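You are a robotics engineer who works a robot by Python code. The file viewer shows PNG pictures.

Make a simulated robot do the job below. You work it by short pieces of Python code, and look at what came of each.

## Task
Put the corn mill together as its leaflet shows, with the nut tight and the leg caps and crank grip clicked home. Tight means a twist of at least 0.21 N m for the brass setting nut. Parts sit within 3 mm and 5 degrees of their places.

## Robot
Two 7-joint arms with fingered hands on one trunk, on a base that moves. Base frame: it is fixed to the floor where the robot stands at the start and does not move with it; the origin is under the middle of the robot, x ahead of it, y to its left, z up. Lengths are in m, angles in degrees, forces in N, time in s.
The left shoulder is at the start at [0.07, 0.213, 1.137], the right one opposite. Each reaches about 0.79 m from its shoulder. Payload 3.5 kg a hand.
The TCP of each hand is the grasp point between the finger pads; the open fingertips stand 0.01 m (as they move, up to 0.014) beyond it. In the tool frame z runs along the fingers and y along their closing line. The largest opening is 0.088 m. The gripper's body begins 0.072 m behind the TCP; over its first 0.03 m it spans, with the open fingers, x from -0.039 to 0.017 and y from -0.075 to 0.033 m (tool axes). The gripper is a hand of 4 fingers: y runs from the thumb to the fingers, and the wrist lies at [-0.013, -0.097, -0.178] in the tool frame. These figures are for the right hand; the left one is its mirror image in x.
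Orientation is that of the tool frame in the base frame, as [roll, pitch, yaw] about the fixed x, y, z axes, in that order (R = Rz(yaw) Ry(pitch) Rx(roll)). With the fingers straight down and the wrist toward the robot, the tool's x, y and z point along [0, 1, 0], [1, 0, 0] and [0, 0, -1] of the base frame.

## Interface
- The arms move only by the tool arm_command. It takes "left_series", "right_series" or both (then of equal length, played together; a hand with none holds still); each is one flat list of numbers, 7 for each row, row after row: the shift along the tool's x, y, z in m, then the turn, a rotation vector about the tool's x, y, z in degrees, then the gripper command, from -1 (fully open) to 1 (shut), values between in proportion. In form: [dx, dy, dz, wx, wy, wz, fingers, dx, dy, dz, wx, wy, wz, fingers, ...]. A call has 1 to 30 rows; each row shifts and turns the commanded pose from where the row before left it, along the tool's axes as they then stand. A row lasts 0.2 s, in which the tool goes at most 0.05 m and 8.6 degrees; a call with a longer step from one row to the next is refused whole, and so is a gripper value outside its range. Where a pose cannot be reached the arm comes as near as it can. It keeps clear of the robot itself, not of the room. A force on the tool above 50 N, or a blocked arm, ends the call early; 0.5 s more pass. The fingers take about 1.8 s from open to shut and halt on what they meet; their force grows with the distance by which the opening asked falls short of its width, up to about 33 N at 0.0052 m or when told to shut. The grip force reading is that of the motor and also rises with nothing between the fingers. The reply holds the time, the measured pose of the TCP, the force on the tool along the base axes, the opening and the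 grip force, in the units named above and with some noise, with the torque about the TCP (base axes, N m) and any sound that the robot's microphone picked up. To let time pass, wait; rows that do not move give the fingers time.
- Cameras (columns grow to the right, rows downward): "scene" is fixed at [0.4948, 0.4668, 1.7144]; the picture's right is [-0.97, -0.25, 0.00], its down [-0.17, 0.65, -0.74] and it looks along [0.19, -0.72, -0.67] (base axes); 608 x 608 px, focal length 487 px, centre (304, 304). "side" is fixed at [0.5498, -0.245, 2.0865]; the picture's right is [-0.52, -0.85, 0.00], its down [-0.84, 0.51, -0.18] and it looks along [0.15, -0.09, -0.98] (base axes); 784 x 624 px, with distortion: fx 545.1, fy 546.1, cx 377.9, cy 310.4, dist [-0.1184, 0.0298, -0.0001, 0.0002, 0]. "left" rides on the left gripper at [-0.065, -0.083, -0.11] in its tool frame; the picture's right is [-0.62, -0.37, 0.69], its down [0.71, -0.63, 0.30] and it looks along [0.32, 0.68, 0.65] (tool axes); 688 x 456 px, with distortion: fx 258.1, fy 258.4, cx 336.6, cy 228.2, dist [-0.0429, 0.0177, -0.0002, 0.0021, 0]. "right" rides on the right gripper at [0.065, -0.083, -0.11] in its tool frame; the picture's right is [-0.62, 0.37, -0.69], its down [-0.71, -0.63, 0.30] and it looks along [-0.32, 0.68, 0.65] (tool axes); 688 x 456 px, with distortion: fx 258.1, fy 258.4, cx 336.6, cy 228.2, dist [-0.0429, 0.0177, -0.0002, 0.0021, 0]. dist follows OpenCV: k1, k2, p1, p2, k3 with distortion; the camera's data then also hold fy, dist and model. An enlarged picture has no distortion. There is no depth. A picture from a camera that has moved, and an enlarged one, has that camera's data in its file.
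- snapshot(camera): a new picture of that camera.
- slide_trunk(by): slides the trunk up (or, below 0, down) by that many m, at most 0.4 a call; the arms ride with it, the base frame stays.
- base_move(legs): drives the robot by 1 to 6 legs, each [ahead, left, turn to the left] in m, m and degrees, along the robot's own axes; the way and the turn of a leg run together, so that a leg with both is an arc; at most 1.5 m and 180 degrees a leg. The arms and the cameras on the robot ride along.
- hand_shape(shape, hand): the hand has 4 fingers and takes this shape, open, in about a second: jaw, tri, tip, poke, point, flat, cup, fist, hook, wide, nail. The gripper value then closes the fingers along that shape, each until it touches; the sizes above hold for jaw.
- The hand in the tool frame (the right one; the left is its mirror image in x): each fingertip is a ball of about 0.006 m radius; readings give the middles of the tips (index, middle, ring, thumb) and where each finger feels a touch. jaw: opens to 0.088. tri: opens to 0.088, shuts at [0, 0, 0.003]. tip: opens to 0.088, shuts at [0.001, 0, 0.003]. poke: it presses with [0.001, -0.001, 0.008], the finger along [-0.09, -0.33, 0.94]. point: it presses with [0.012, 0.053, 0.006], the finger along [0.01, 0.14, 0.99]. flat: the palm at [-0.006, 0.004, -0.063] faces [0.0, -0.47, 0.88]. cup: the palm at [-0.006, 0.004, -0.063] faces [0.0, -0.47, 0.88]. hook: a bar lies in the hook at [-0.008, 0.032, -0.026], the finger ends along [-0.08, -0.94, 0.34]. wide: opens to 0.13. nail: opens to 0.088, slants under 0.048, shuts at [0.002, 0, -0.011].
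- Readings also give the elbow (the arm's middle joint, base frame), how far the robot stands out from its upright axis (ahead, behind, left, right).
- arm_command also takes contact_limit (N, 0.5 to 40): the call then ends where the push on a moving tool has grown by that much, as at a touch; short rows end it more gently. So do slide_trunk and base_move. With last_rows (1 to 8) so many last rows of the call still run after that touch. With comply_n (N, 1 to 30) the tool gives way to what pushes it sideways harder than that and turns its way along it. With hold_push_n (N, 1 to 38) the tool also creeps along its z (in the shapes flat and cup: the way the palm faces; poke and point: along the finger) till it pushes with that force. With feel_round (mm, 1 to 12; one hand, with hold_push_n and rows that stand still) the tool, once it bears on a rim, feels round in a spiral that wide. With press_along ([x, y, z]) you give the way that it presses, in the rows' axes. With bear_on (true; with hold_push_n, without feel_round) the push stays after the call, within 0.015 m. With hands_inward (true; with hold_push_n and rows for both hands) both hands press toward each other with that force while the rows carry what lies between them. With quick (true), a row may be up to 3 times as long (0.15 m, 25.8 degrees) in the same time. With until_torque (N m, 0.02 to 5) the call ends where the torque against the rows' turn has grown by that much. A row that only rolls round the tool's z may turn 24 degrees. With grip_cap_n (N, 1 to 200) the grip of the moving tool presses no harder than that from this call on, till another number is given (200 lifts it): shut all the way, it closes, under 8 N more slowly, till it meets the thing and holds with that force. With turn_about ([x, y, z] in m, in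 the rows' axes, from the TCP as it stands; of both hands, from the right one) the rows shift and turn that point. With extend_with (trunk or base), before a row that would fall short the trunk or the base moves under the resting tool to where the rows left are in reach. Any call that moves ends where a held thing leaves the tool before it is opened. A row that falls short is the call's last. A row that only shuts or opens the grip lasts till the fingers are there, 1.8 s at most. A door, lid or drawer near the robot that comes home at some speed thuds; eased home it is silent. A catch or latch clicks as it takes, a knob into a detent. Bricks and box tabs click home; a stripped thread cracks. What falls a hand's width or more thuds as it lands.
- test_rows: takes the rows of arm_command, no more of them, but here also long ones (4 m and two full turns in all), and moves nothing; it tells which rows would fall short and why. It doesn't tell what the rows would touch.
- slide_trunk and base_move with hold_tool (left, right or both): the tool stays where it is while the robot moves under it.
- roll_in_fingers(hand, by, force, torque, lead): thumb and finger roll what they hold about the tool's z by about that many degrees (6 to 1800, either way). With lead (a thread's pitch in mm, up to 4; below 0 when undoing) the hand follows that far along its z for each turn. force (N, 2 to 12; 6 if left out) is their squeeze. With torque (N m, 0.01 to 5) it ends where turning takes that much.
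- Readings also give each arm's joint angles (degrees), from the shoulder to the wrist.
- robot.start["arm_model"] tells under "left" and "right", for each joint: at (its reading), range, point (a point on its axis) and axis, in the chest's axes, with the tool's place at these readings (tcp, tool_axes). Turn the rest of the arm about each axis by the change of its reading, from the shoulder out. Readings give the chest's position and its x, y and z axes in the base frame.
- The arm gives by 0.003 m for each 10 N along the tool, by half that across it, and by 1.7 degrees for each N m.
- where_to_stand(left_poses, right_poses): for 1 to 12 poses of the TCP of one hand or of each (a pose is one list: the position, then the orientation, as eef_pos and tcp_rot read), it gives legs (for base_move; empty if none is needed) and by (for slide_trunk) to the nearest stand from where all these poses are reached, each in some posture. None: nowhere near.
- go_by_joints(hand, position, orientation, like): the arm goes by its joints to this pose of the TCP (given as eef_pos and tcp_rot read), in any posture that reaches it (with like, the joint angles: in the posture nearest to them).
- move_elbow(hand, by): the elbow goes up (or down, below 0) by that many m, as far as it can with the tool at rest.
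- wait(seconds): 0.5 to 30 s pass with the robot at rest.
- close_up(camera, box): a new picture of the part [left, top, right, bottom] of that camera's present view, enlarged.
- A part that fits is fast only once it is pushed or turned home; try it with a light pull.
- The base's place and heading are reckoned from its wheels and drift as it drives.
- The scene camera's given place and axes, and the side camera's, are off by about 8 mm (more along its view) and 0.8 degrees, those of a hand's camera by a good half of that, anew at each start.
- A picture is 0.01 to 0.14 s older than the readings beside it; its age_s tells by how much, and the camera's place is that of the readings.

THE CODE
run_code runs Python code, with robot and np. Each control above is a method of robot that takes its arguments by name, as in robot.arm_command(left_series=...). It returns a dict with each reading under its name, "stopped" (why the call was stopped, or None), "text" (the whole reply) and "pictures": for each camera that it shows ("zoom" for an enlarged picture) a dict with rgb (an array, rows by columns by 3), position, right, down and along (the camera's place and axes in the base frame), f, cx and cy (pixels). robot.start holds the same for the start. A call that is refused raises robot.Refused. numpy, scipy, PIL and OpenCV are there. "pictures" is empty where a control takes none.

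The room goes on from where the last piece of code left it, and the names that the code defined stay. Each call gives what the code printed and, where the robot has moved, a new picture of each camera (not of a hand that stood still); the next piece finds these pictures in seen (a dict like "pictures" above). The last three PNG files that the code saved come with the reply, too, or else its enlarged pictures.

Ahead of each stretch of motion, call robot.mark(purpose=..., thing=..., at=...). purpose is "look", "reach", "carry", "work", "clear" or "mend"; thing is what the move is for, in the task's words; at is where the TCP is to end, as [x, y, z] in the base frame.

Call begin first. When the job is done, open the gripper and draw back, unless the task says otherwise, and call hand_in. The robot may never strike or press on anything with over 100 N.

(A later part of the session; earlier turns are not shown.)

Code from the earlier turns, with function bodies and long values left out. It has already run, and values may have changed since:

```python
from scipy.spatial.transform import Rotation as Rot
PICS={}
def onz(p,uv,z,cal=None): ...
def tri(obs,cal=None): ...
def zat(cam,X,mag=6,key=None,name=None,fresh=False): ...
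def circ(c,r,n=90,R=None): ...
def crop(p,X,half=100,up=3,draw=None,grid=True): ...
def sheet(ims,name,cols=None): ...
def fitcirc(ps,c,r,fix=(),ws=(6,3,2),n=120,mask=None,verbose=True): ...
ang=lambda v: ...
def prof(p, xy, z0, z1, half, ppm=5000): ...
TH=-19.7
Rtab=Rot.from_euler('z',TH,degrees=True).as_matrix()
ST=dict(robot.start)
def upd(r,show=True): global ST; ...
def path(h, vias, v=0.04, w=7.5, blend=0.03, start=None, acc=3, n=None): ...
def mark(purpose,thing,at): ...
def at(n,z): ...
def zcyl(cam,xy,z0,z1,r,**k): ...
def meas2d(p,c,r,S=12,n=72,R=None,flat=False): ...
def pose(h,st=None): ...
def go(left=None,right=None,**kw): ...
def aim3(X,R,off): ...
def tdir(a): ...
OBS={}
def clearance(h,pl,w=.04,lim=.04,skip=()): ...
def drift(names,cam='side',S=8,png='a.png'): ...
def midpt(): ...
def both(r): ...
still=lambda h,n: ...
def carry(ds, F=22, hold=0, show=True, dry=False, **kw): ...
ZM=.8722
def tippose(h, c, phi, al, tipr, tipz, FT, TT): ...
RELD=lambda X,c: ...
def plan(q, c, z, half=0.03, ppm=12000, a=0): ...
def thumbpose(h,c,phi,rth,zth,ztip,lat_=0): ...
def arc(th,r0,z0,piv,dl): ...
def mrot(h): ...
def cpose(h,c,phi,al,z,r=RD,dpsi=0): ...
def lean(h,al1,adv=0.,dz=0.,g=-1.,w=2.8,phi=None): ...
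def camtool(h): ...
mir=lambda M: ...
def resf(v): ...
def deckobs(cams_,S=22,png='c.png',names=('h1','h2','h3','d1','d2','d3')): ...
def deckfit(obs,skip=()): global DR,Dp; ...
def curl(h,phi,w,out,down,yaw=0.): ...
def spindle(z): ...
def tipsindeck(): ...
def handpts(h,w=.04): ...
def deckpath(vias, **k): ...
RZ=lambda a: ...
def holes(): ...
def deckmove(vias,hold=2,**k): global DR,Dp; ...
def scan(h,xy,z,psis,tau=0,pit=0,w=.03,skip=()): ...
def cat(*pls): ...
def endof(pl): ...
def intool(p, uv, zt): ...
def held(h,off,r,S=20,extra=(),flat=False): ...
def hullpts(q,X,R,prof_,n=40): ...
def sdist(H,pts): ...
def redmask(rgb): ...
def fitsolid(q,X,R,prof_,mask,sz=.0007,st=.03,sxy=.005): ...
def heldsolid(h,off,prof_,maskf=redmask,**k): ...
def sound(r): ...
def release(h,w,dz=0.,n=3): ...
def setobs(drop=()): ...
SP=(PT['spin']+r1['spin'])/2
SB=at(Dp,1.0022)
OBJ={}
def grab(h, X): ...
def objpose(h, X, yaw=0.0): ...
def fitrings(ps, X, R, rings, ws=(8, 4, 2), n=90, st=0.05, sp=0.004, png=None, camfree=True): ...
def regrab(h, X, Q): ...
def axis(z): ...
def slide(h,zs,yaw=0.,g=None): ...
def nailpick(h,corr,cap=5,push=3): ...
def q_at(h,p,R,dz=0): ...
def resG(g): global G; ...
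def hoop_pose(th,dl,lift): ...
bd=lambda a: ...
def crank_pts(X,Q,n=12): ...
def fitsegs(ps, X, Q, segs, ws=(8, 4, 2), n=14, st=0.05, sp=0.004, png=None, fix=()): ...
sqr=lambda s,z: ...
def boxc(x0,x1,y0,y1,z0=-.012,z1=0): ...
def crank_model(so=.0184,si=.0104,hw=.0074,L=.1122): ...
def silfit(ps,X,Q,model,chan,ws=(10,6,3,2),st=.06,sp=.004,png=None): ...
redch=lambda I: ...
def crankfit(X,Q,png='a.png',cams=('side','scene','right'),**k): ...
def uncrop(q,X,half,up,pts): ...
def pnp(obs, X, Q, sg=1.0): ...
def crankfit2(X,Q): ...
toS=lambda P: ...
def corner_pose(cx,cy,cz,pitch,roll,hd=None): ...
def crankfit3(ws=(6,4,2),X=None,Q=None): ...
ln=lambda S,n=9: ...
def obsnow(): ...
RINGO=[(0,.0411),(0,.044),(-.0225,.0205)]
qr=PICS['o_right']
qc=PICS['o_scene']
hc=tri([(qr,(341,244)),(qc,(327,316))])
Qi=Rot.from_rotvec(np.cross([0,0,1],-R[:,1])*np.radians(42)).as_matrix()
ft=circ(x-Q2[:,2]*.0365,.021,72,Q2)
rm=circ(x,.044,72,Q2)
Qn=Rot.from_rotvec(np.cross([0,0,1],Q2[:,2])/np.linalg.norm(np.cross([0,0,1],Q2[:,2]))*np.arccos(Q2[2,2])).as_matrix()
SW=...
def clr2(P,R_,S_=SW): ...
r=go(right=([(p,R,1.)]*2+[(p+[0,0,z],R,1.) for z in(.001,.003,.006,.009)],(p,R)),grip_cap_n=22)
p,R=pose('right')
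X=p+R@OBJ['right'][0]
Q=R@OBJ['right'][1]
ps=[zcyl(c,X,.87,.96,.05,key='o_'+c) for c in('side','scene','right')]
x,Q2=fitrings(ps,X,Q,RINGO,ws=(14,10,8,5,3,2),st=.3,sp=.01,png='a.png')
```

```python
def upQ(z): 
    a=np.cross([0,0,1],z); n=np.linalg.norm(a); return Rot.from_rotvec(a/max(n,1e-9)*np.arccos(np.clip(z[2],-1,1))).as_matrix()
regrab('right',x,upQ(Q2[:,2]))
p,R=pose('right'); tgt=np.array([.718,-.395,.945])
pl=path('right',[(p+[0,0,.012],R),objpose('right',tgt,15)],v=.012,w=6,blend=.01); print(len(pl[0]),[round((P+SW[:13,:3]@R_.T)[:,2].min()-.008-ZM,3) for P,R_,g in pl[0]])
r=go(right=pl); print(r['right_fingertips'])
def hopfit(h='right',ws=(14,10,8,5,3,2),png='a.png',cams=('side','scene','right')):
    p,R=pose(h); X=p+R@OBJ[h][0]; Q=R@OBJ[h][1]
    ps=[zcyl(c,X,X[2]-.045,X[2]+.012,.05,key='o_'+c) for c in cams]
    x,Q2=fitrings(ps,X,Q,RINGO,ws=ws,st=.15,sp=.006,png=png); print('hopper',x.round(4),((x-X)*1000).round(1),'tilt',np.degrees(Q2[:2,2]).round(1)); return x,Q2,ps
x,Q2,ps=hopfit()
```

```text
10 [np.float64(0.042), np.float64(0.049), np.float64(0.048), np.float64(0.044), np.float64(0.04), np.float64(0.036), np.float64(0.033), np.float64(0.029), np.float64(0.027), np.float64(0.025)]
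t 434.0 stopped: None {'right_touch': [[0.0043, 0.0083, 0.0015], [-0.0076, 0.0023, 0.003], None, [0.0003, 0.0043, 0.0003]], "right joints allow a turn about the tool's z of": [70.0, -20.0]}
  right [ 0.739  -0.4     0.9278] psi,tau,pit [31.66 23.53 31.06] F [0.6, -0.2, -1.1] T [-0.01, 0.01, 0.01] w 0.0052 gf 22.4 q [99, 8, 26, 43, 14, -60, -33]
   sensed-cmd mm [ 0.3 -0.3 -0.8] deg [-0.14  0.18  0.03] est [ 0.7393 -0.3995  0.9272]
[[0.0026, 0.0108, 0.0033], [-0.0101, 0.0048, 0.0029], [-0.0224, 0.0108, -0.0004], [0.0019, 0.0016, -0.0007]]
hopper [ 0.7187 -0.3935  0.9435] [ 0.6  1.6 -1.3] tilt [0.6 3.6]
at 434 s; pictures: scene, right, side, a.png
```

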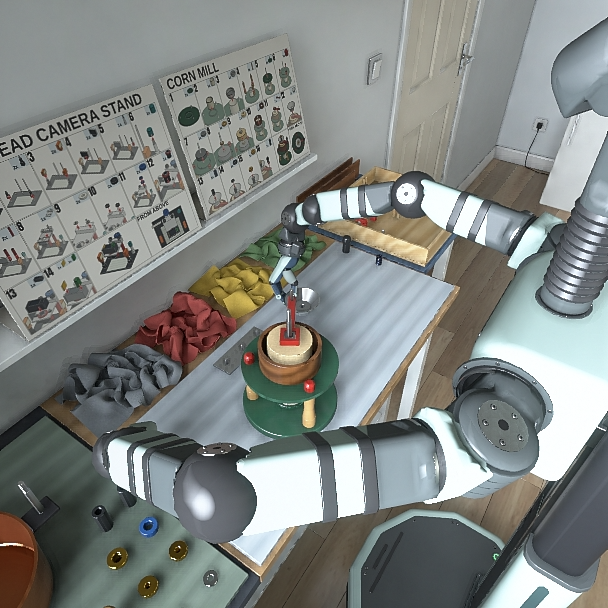

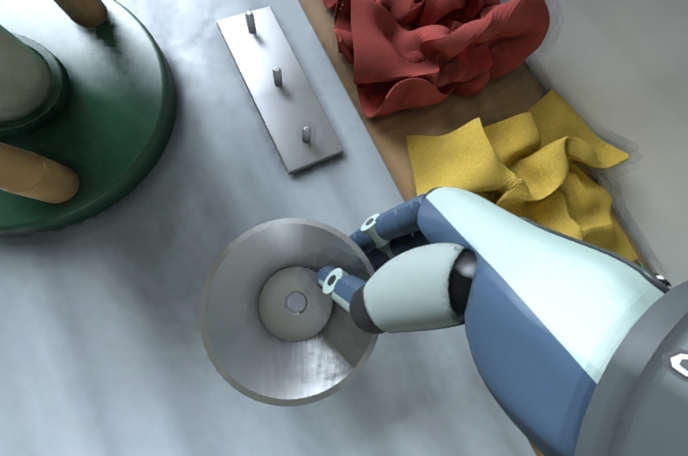

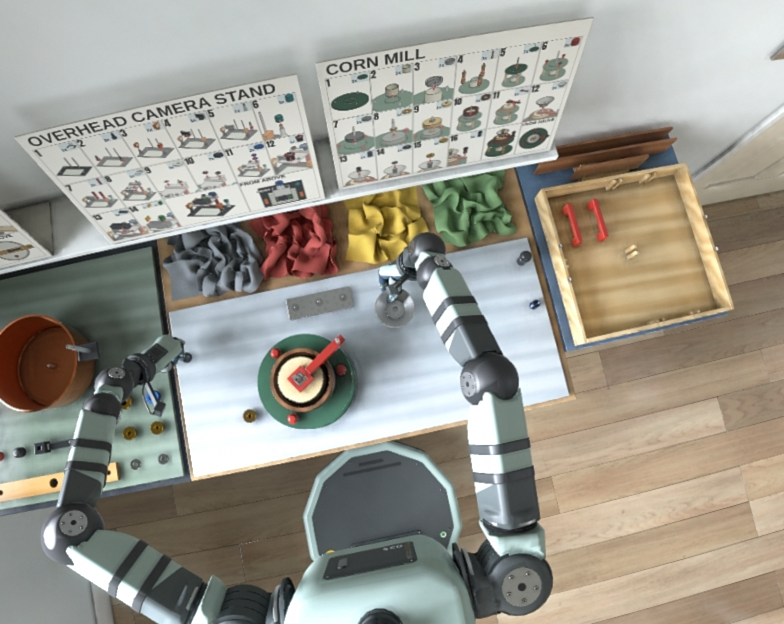

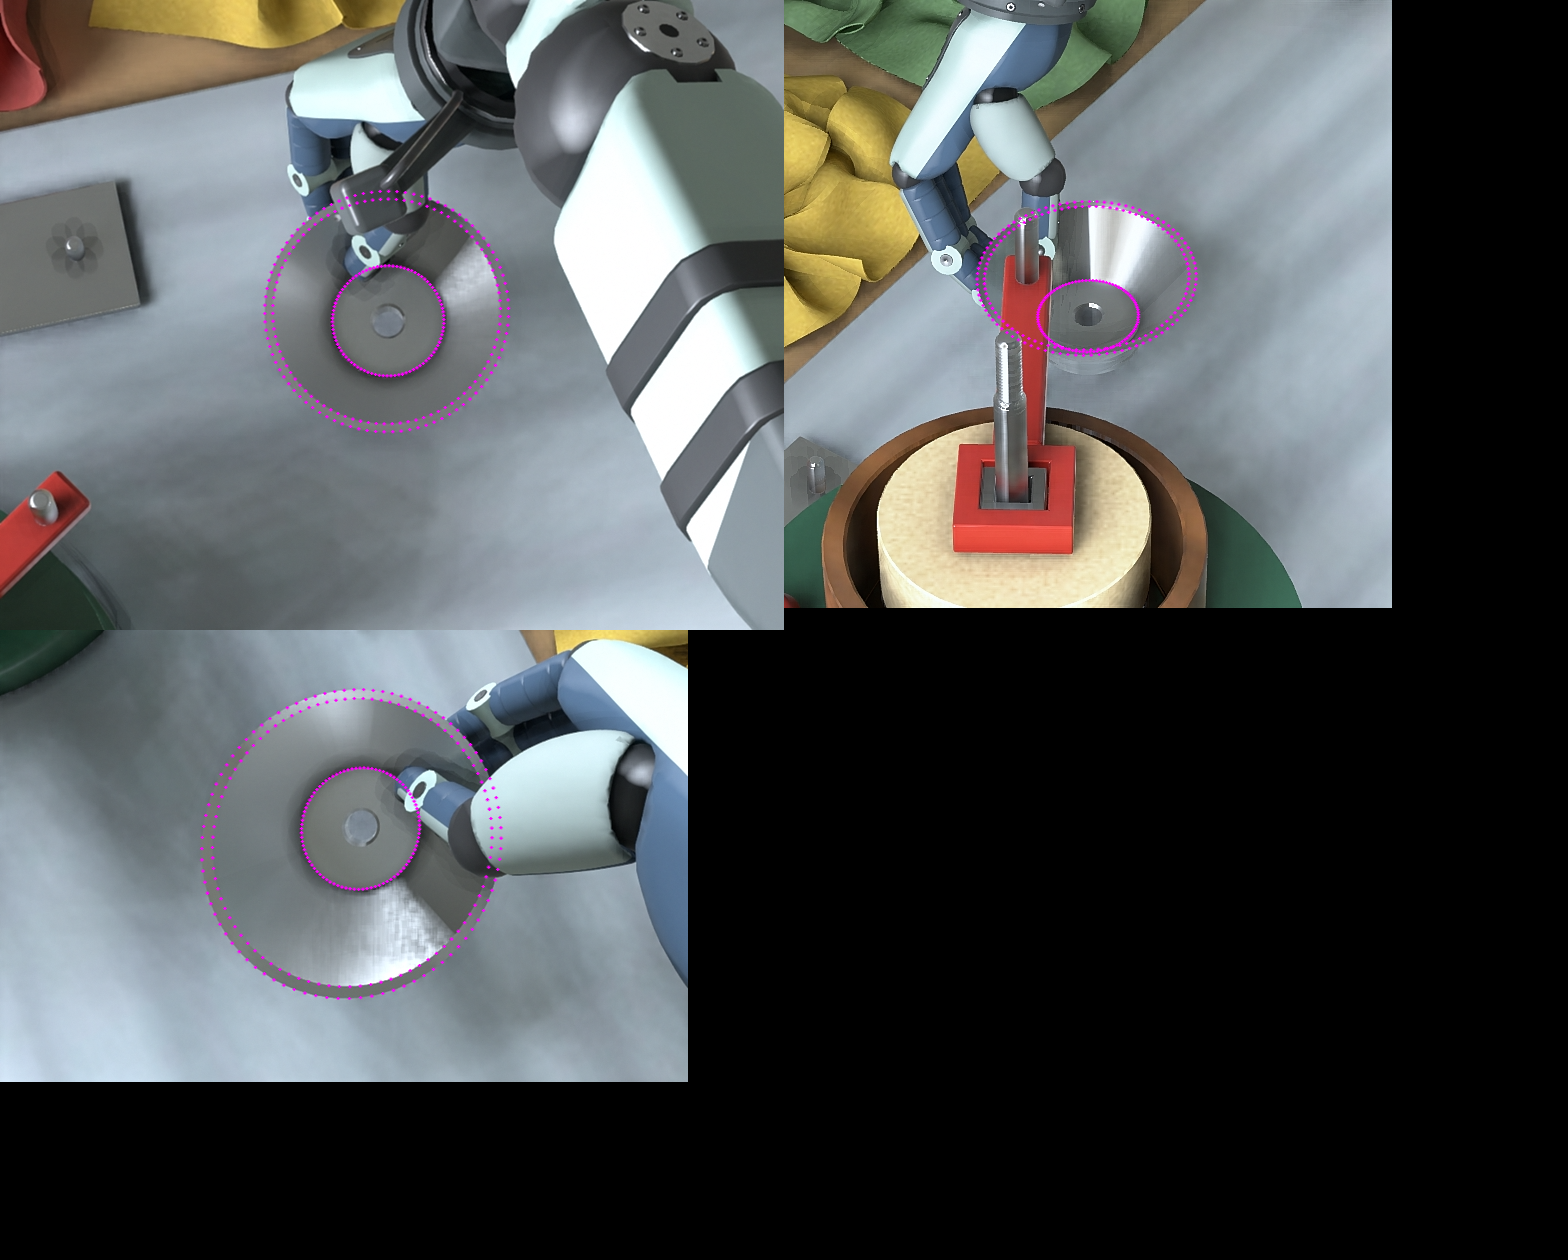

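```python
regrab('right',x,upQ(Q2[:,2]))
SW[:10]=[(.003,.0108,.0033,.006),(-.010,.005,.003,.006),(-.0224,.011,-.0004,.006),(.002,.0015,-.001,.006),(.005,.02,-.011,.007),(-.01,.02,-.007,.007),(-.024,.026,-.010,.007),(.007,.03,-.03,.008),(-.012,.035,-.028,.008),(-.026,.037,-.03,.008)]
for yaw in(0,8): print(yaw,clr2(*objpose('right',at(SP,1.1058),yaw)),q_at('right',*objpose('right',at(SP,1.19),yaw)))
YO=5
mark('carry','hopper',objpose('right',at(SP,1.1058),YO)[0])
pl=path('right',[objpose('right',[.705,-.375,1.12],0),objpose('right',[.69,-.27,1.19],3),objpose('right',at(SP,1.188),YO),objpose('right',at(SP,1.175),YO)],v=.035,blend=.05)
print([((P+R_@OBJ['right'][0]-SP)*1000-[0,0,36.5]).round(0).tolist() for P,R_,g in pl[0]],[clr2(P,R_) for P,R_,g in pl[0] if clr2(P,R_)])
print('wrist u',[round((Rtab.T@(P+R_@[-.013,-.097,-.178]))[0],3) for P,R_,g in pl[0]])
r=go(right=pl)
x,Q2,ps=hopfit(); print('foot',((x-Q2[:,2]*.0365-SP)*1000).round(1))
q1=zat('side',SP,6,'o2_side'); q2=zat('right',SP,5,'o2_right',fresh=True)
sheet([plan(q1,SP,SP[2],.02,15000,-TH),plan(q2,SP,SP[2],.02,15000,-TH),prof(ps[1],SP[:2],1.11,1.16,.025,12000)],'b.png',3)
```

```text
0 {'spin': (np.float64(0.0079), 10), 'stack': (np.float64(0.0113), 2), 'sq': (np.float64(0.0052), 1), 'bar0': (np.float64(0.0111), 2)} [133, 0, 52, 72, 28, -59, -8]
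8 {'spin': (np.float64(0.0079), 10), 'stack': (np.float64(0.0113), 2), 'sq': (np.float64(0.0052), 1)} [132, -3, 50, 67, 25, -64, -13]
[[37.0, -240.0, -215.0], [36.0, -238.0, -193.0], [33.0, -234.0, -160.0], [31.0, -231.0, -128.0], [28.0, -228.0, -95.0], [25.0, -219.0, -64.0], [22.0, -201.0, -37.0], [18.0, -175.0, -17.0], [14.0, -148.0, 0.0], [10.0, -118.0, 13.0], [7.0, -87.0, 19.0], [4.0, -54.0, 20.0], [2.0, -22.0, 19.0], [0.0, -1.0, 17.0], [0.0, 0.0, 6.0]] []
wrist u [np.float64(0.871), np.float64(0.869), np.float64(0.866), np.float64(0.863), np.float64(0.86), np.float64(0.854), np.float64(0.846), np.float64(0.835), np.float64(0.823), np.float64(0.811), np.float64(0.798), np.float64(0.785), np.float64(0.772), np.float64(0.764), np.float64(0.764)]
t 437.5 stopped: None {'right_touch': [[0.0043, 0.0084, 0.0022], [-0.0062, 0.0043, 0.0051], None, [-0.0003, 0.0034, 0.0014]], "right joints allow a turn about the tool's z of": [30.0, -70.0]}
  right [ 0.7015 -0.1549  1.1574] psi,tau,pit [38.51 27.56 29.27] F [-0.1, 0.7, -1.2] T [-0.01, -0.04, 0.01] w 0.0054 gf 22.4 q [133, -1, 50, 72, 24, -60, -10]
   sensed-cmd mm [-0.   0.2 -1.6] deg [ 0.06 -0.22 -0.06] est [ 0.7015 -0.1552  1.1578]
hopper [ 0.6795 -0.1515  1.1751] [-0.8  0.6  0.9] tilt [ 1.6 -5.2]
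foot [-1.8  4.1  6.2]
at 437 s; pictures: scene, right, side, a.png, b.png
```

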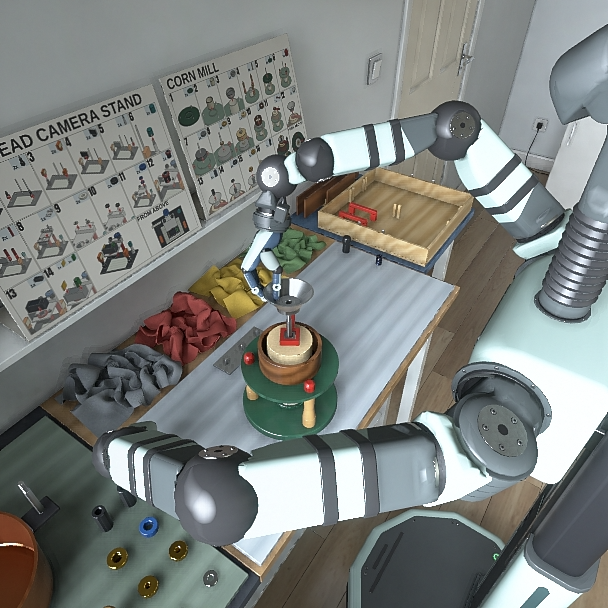

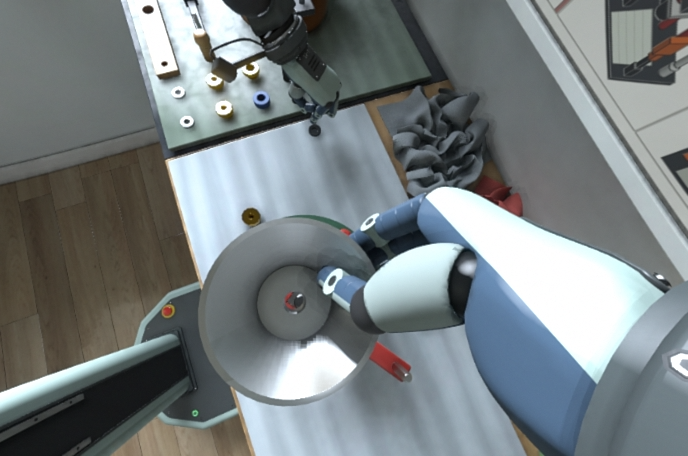

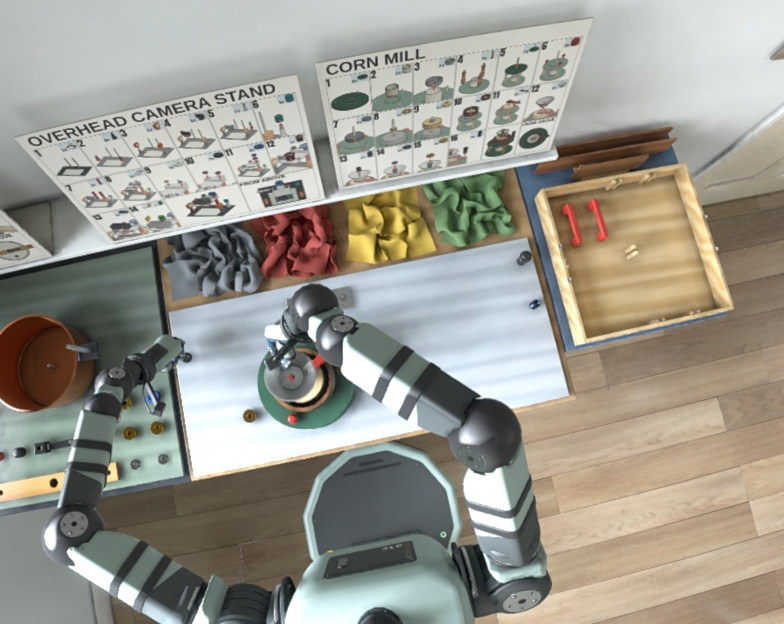

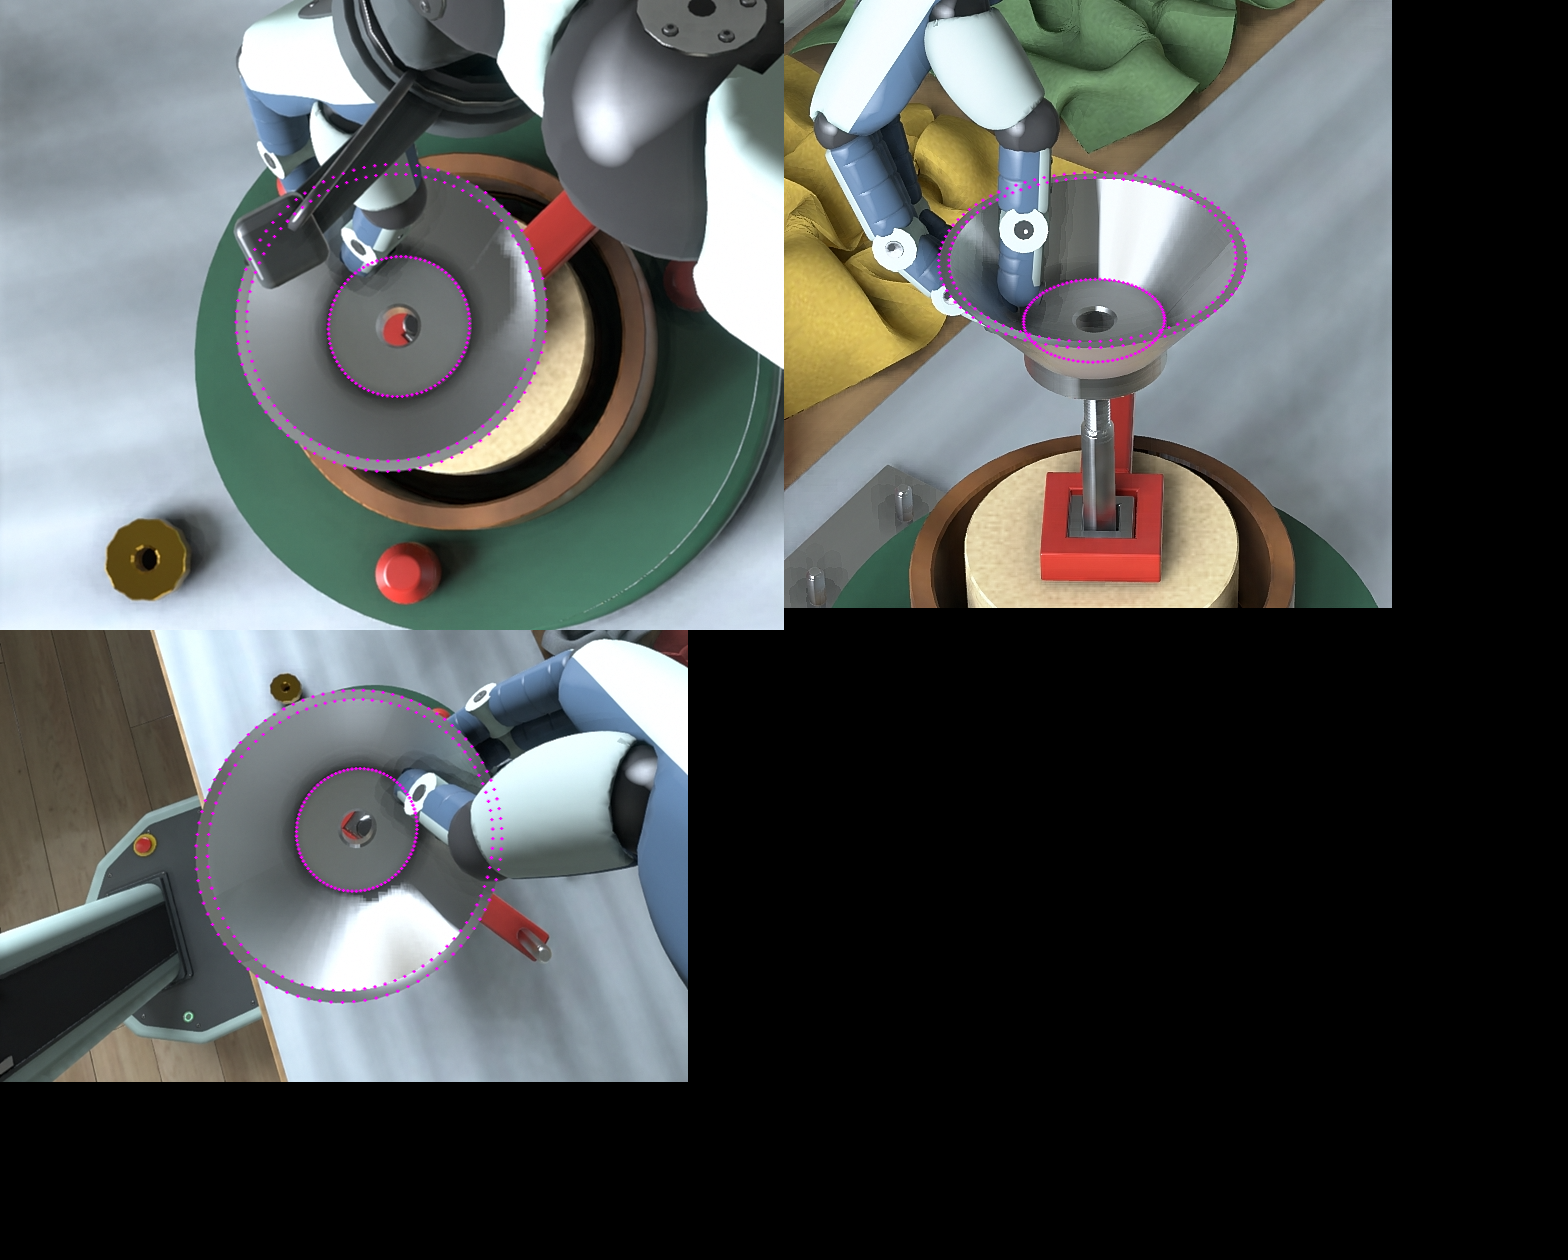

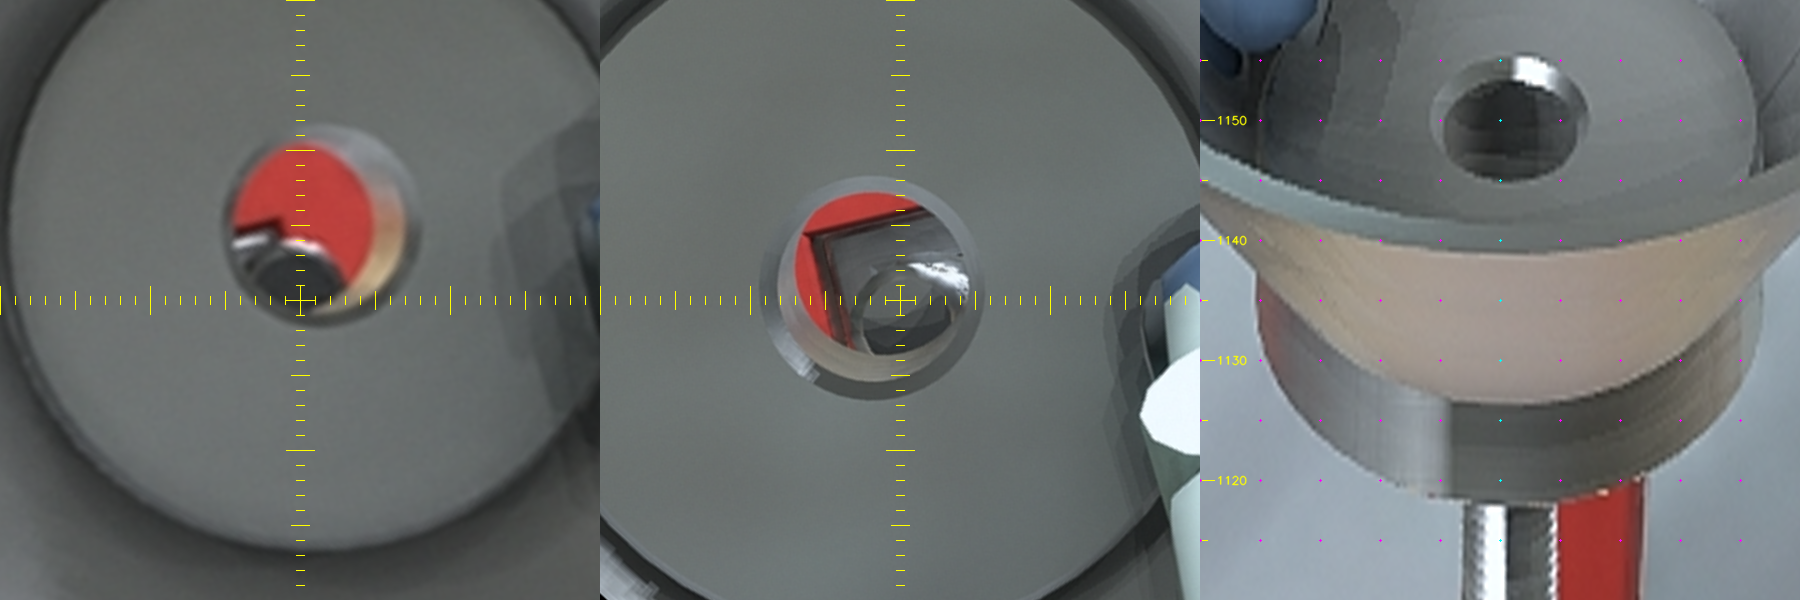

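```python
H0=np.array([.7378,-.4058,.9088]); P0=[PICS['dr_hopperI'],PICS['sq_scene'] if False else PICS['ru_c'],PICS['ho1_hopperI']]
print([k for k in PICS if 'hopper' in k.lower() or k.startswith('ho')])
for nm,z,r0 in[('rim in',.9088,.0411),('rim out',.9088,.044),('floor',.8863,.0205),('hole',.8863,.0065)]:
    v=fitcirc(P0[:2],at(H0,z),r0,ws=(5,3,2),verbose=False); v3=fitcirc(P0,at(H0,z),r0,ws=(5,3,2),verbose=False); print(nm,((v-np.r_[H0,0])*1000).round(2),((v3-np.r_[H0,0])*1000).round(2))
# now: each circle on its own, from the two fixed cameras
for nm,dz,r0 in[('rim in',0,.0411),('rim out',0,.044),('floor',-.0225,.0205),('hole',-.0225,.0065)]:
    c=x+Q2[:,2]*dz; print(nm,'side ray at z',[((onz(ps[0],meas2d(ps[0],c,r0,8)[0],c[2])-SP)*1000).round(1)])
sheet([crop(P0[0],H0,150,2,[circ(H0,.0411),circ(H0,.044),circ(at(H0,.8863),.0205)],grid=False),crop(P0[1],H0,150,2,[circ(H0,.0411),circ(H0,.044),circ(at(H0,.8863),.0205),circ(at(H0,.8725),.021)],grid=False),crop(ps[1],x-[0,0,.015],190,1.58,[circ(x,.0411,90,Q2),circ(x,.044,90,Q2),circ(x-Q2[:,2]*.0225,.0205,90,Q2),circ(x-Q2[:,2]*.036,.021,90,Q2)],grid=False)],'a.png',3)
```

```text
['left1_hopperI', 'right1_hopperI', 'side1_hopperI', 'scene1_hopperI', 'left4_hopperI', 'side6_hopperI', 'right5_hopperI', 'dr_hopperI', 'hoop_s', 'ho1_hopperI', 'ho_c']
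rim in [-0.04  0.05  0.14 41.  ] [-0.02  0.06  0.09 40.99]
rim out [-0.05  0.06  0.09 44.01] [-0.04  0.08  0.09 44.01]
floor [  0.02  -0.   -22.08  20.41] [  0.06   0.03 -22.2   20.41]
hole [  0.33  -0.43 -22.5    6.22] [  0.44  -0.39 -22.87   6.12]
rim in side ray at z [array([-0.5,  0.8, 42.6])]
rim out side ray at z [array([-0.7,  0.9, 42.6])]
floor side ray at z [array([-1.2,  2.8, 20.2])]
hole side ray at z [array([-1.2,  2.8, 20.2])]
at 437 s; pictures: a.png
```

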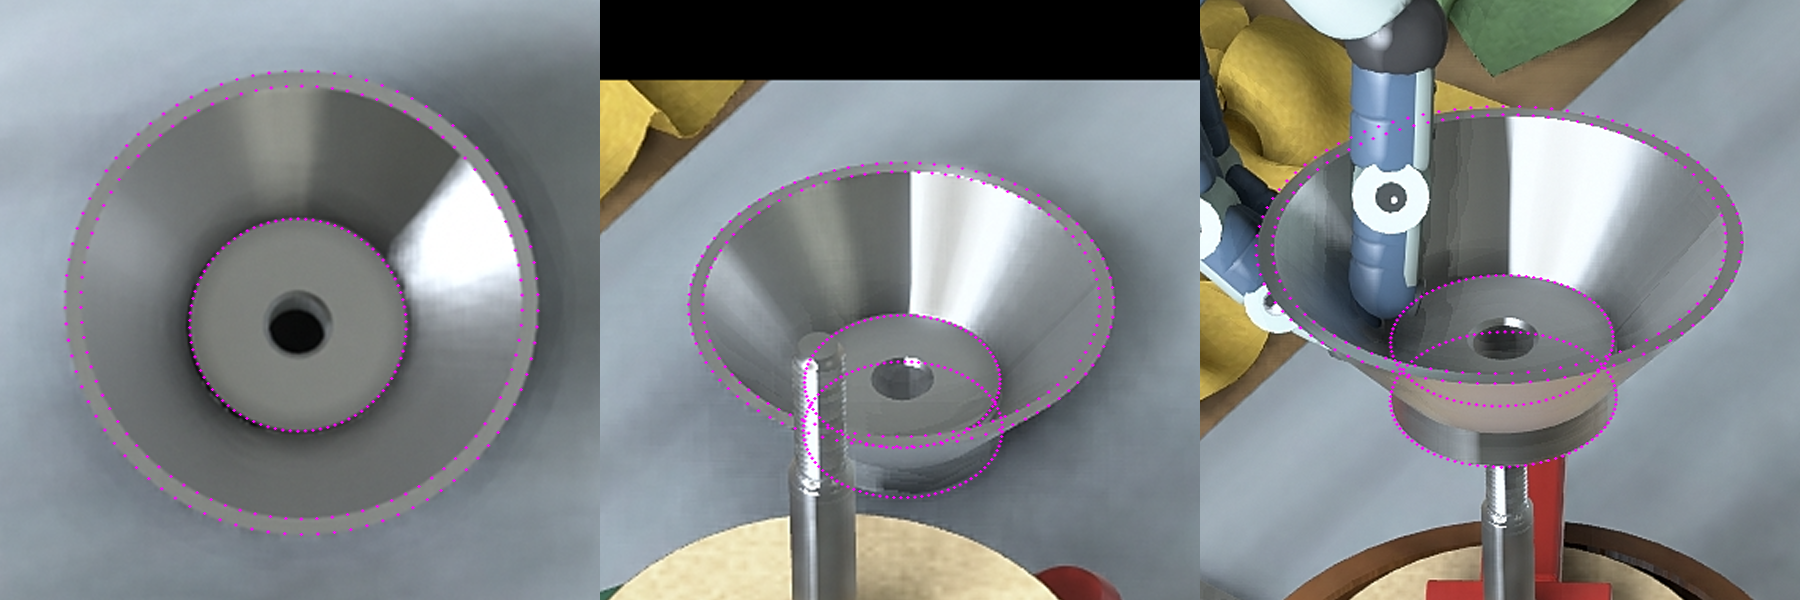

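```python
RINGO=[(0,.0410),(0,.044),(-.0222,.0204)]
regrab('right',x,upQ(Q2[:,2]))
r=go(right=path('right',[objpose('right',at(SP,1.172))],v=.003,w=2,acc=1),contact_limit=3)
x,Q2,ps=hopfit(ws=(8,5,3,2),png=None); print('foot',((x-Q2[:,2]*.0365-SP)*1000).round(1))
def thru(zc):
    q1=zat('side',at(SP,zc),6,'o2_side'); q2=zat('right',at(SP,zc),5,'o2_right',fresh=True)
    sheet([plan(q1,SP,zc,.02,15000,-TH),plan(q2,SP,zc,.02,15000,-TH),prof(ps[1],SP[:2],zc-.025,zc+.025,.025,12000)],'b.png',3)
thru(SP[2])
```

```text
t 438.6 stopped: None {'right_touch': [[0.0056, 0.0063, 0.0031], [-0.0058, 0.0043, 0.0046], None, [0.0004, 0.0045, 0.0016]], "right joints allow a turn about the tool's z of": [20.0, -70.0]}
  right [ 0.7024 -0.1572  1.1573] psi,tau,pit [35.45 21.31 29.72] F [-0.3, 0.1, -0.6] T [0.02, 0.01, 0.01] w 0.0046 gf 21.6 q [135, -4, 47, 71, 25, -60, -10]
   sensed-cmd mm [-0.5  0.5  1.1] deg [-0.1   0.24 -0.09] est [ 0.7026 -0.1574  1.1561]
hopper [ 0.6813 -0.1535  1.1741] [ 1.1 -1.4  1.8] tilt [ 1.6 -2.6]
foot [-0.1  0.4  5.2]
at 439 s; pictures: scene, right, side, b.png
```

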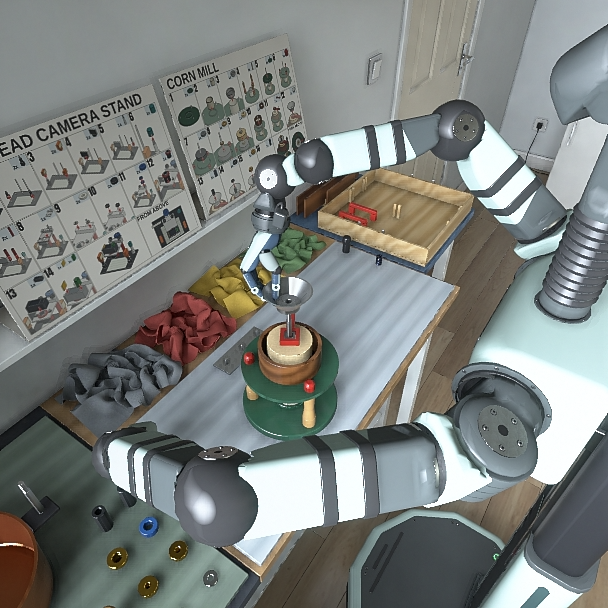

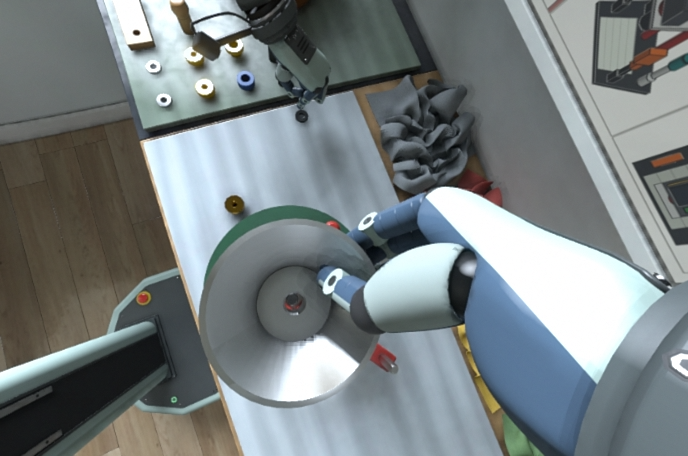

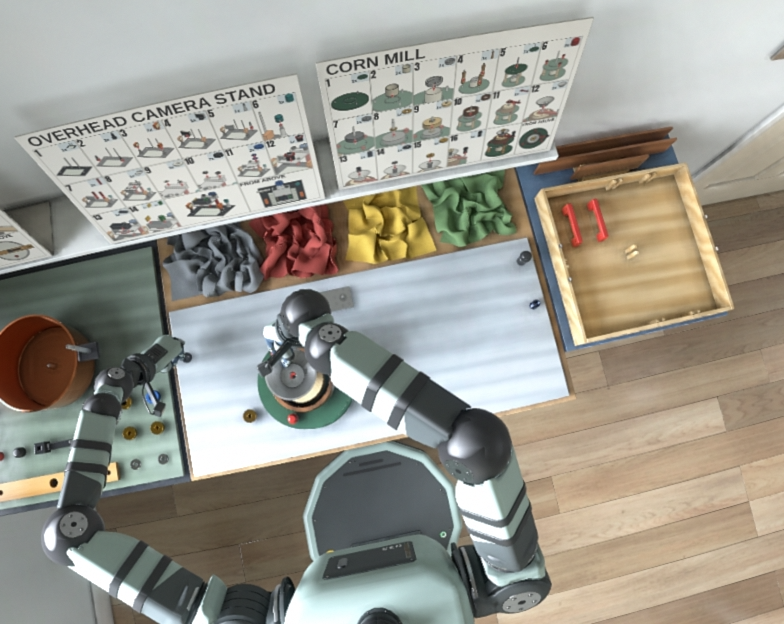

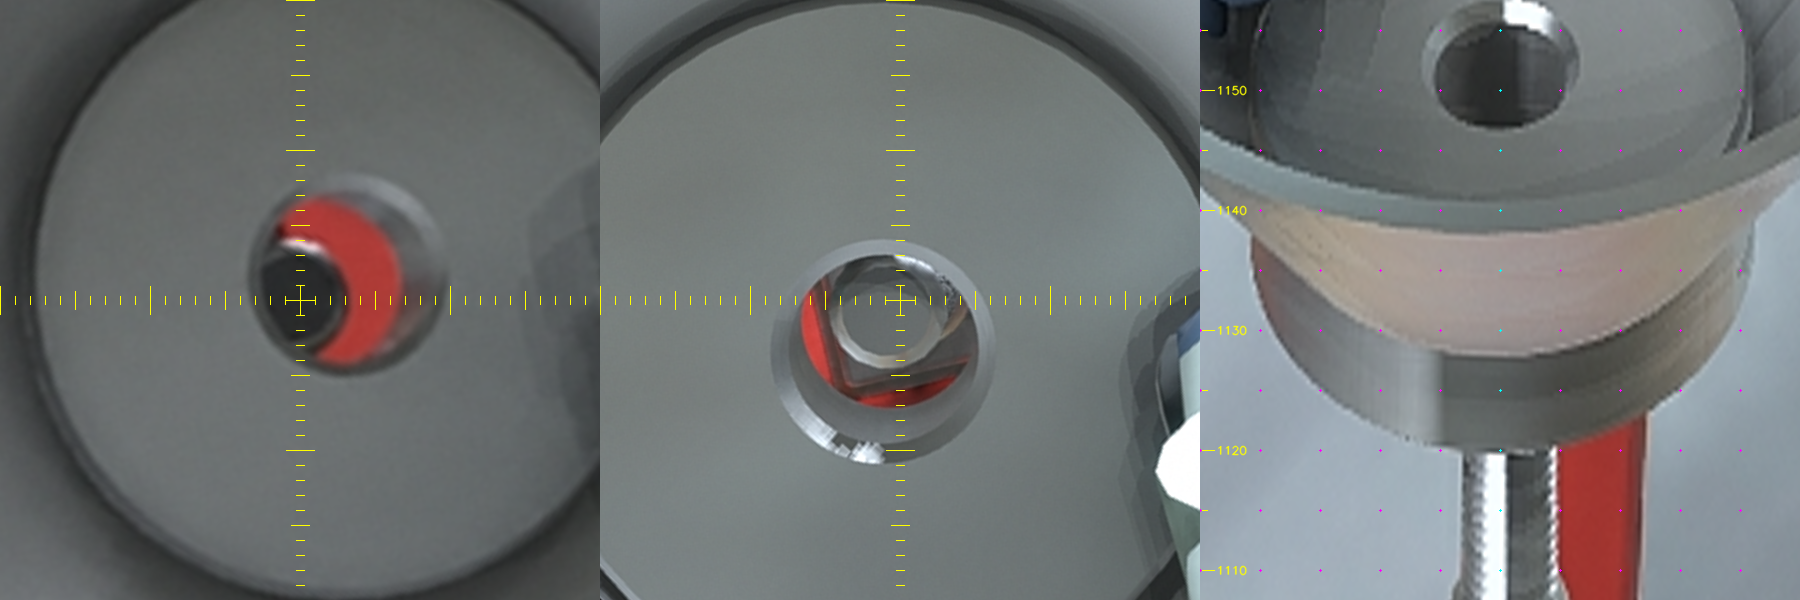

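```python
SP=SP+[-.0006,0,0]; SB=SB+[-.0004,0,0]
regrab('right',x,upQ(Q2[:,2]))
r=go(right=slide('right',[1.173,1.171,1.168,1.165,1.161,1.157,1.153,1.149,1.146]),contact_limit=3)
x,Q2,ps=hopfit(ws=(8,5,3,2),png=None); print('foot',((x-Q2[:,2]*.0365-axis(x[2]-.0365))*1000).round(1))
thru(x[2]-.0222)
```

```text
t 440.8 stopped: None {'right_touch': [[0.006, 0.0081, 0.0029], [-0.009, 0.0014, 0.0022], None, [0.0003, 0.0042, 0.001]], "right joints allow a turn about the tool's z of": [20.0, -70.0]}
  right [ 0.6998 -0.1563  1.13  ] psi,tau,pit [33.76 17.84 28.6 ] F [0.1, 0.0, -0.9] T [0.01, -0.01, -0.05] w 0.0046 gf 21.7 q [135, -5, 47, 75, 25, -54, -10]
   sensed-cmd mm [-1.3  0.3  0.3] deg [-0.06 -0.07 -0.01] est [ 0.7012 -0.1568  1.1288]
hopper [ 0.6796 -0.1505  1.1476] [0.3 1.6 1.6] tilt [-0.6  1.3]
foot [0.3 0.9 0. ]
at 441 s; pictures: scene, right, side, b.png
```

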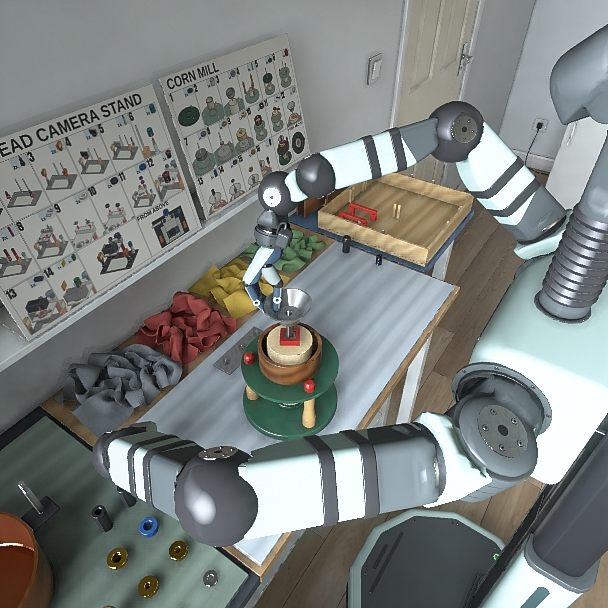

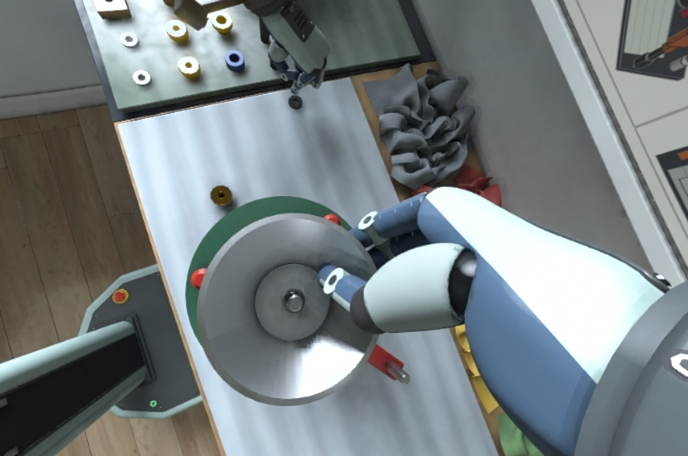

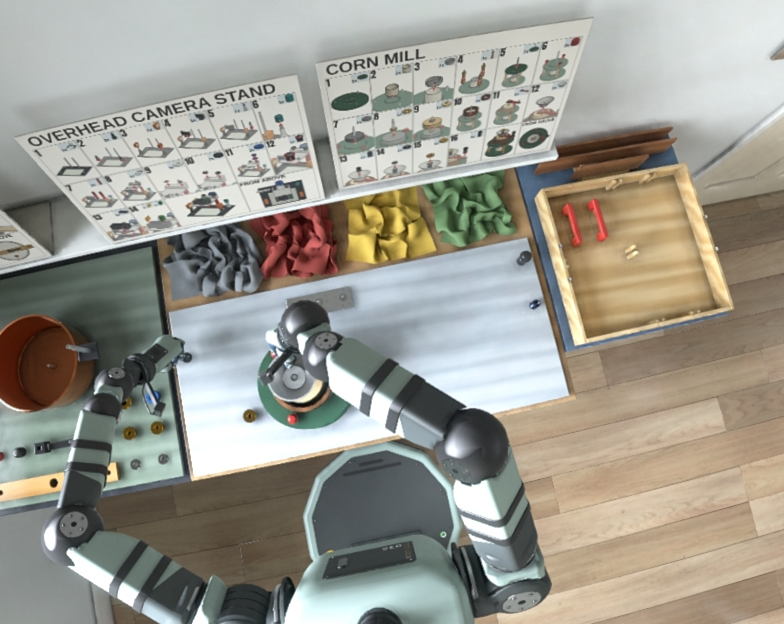

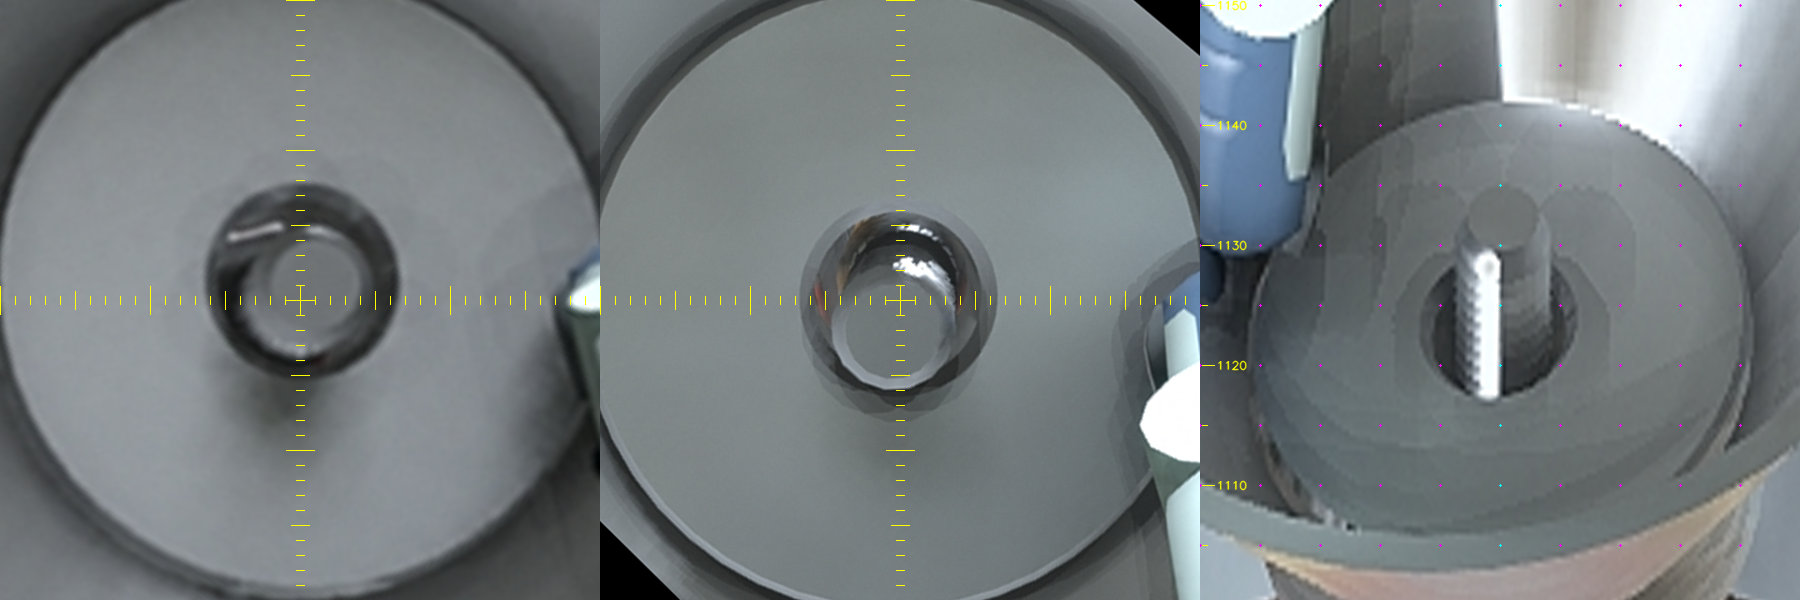

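```python
p,R=pose('right'); X=p+R@OBJ['right'][0]
regrab('right',X+(x-X)*[.8,.85,1],upQ(np.array([Q2[0,2]*.7,Q2[1,2]*.7,1])))
r=go(right=slide('right',[1.1465,1.145,1.143,1.141,1.139,1.136,1.132,1.128,1.124,1.120,1.116,1.112,1.109,1.107,1.1055,1.1045]),contact_limit=2)
x,Q2,ps=hopfit(ws=(14,10,8,5,3,2),png='a.png'); print('foot',((x-Q2[:,2]*.0365-axis(x[2]-.0365))*1000).round(1),x[2]-.0365)
```

```text
t 443.5 stopped: stopped in row 11 (right hand): the force on the tool changed by as much as was asked; the commanded pose now lies on the row's line, as far along as the tool got {'right_touch': [[0.0052, 0.0077, 0.0029], [-0.0037, 0.0035, 0.0037], None, [0.0017, 0.0036, 0.0009]], "right joints allow a turn about the tool's z of": [20.0, -70.0]}
  right [ 0.702  -0.159   1.1061] psi,tau,pit [33.76 17.84 28.6 ] F [1.4, -1.4, -2.5] T [0.0, -0.08, 0.05] w 0.0056 gf 22.1 q [132, -4, 48, 77, 27, -50, -12]
   sensed-cmd mm [ 0.9 -0.2 19.4] deg [ 0.02 -0.07 -0.02] est [ 0.7019 -0.1585  1.105 ]
hopper [ 0.6817 -0.1497  1.1237] [ 1.5  2.7 -0.2] tilt [4.7 3. ]
foot [-1.1  0.7  0.2] 1.087177926019777
at 444 s; pictures: scene, right, side, a.png
```

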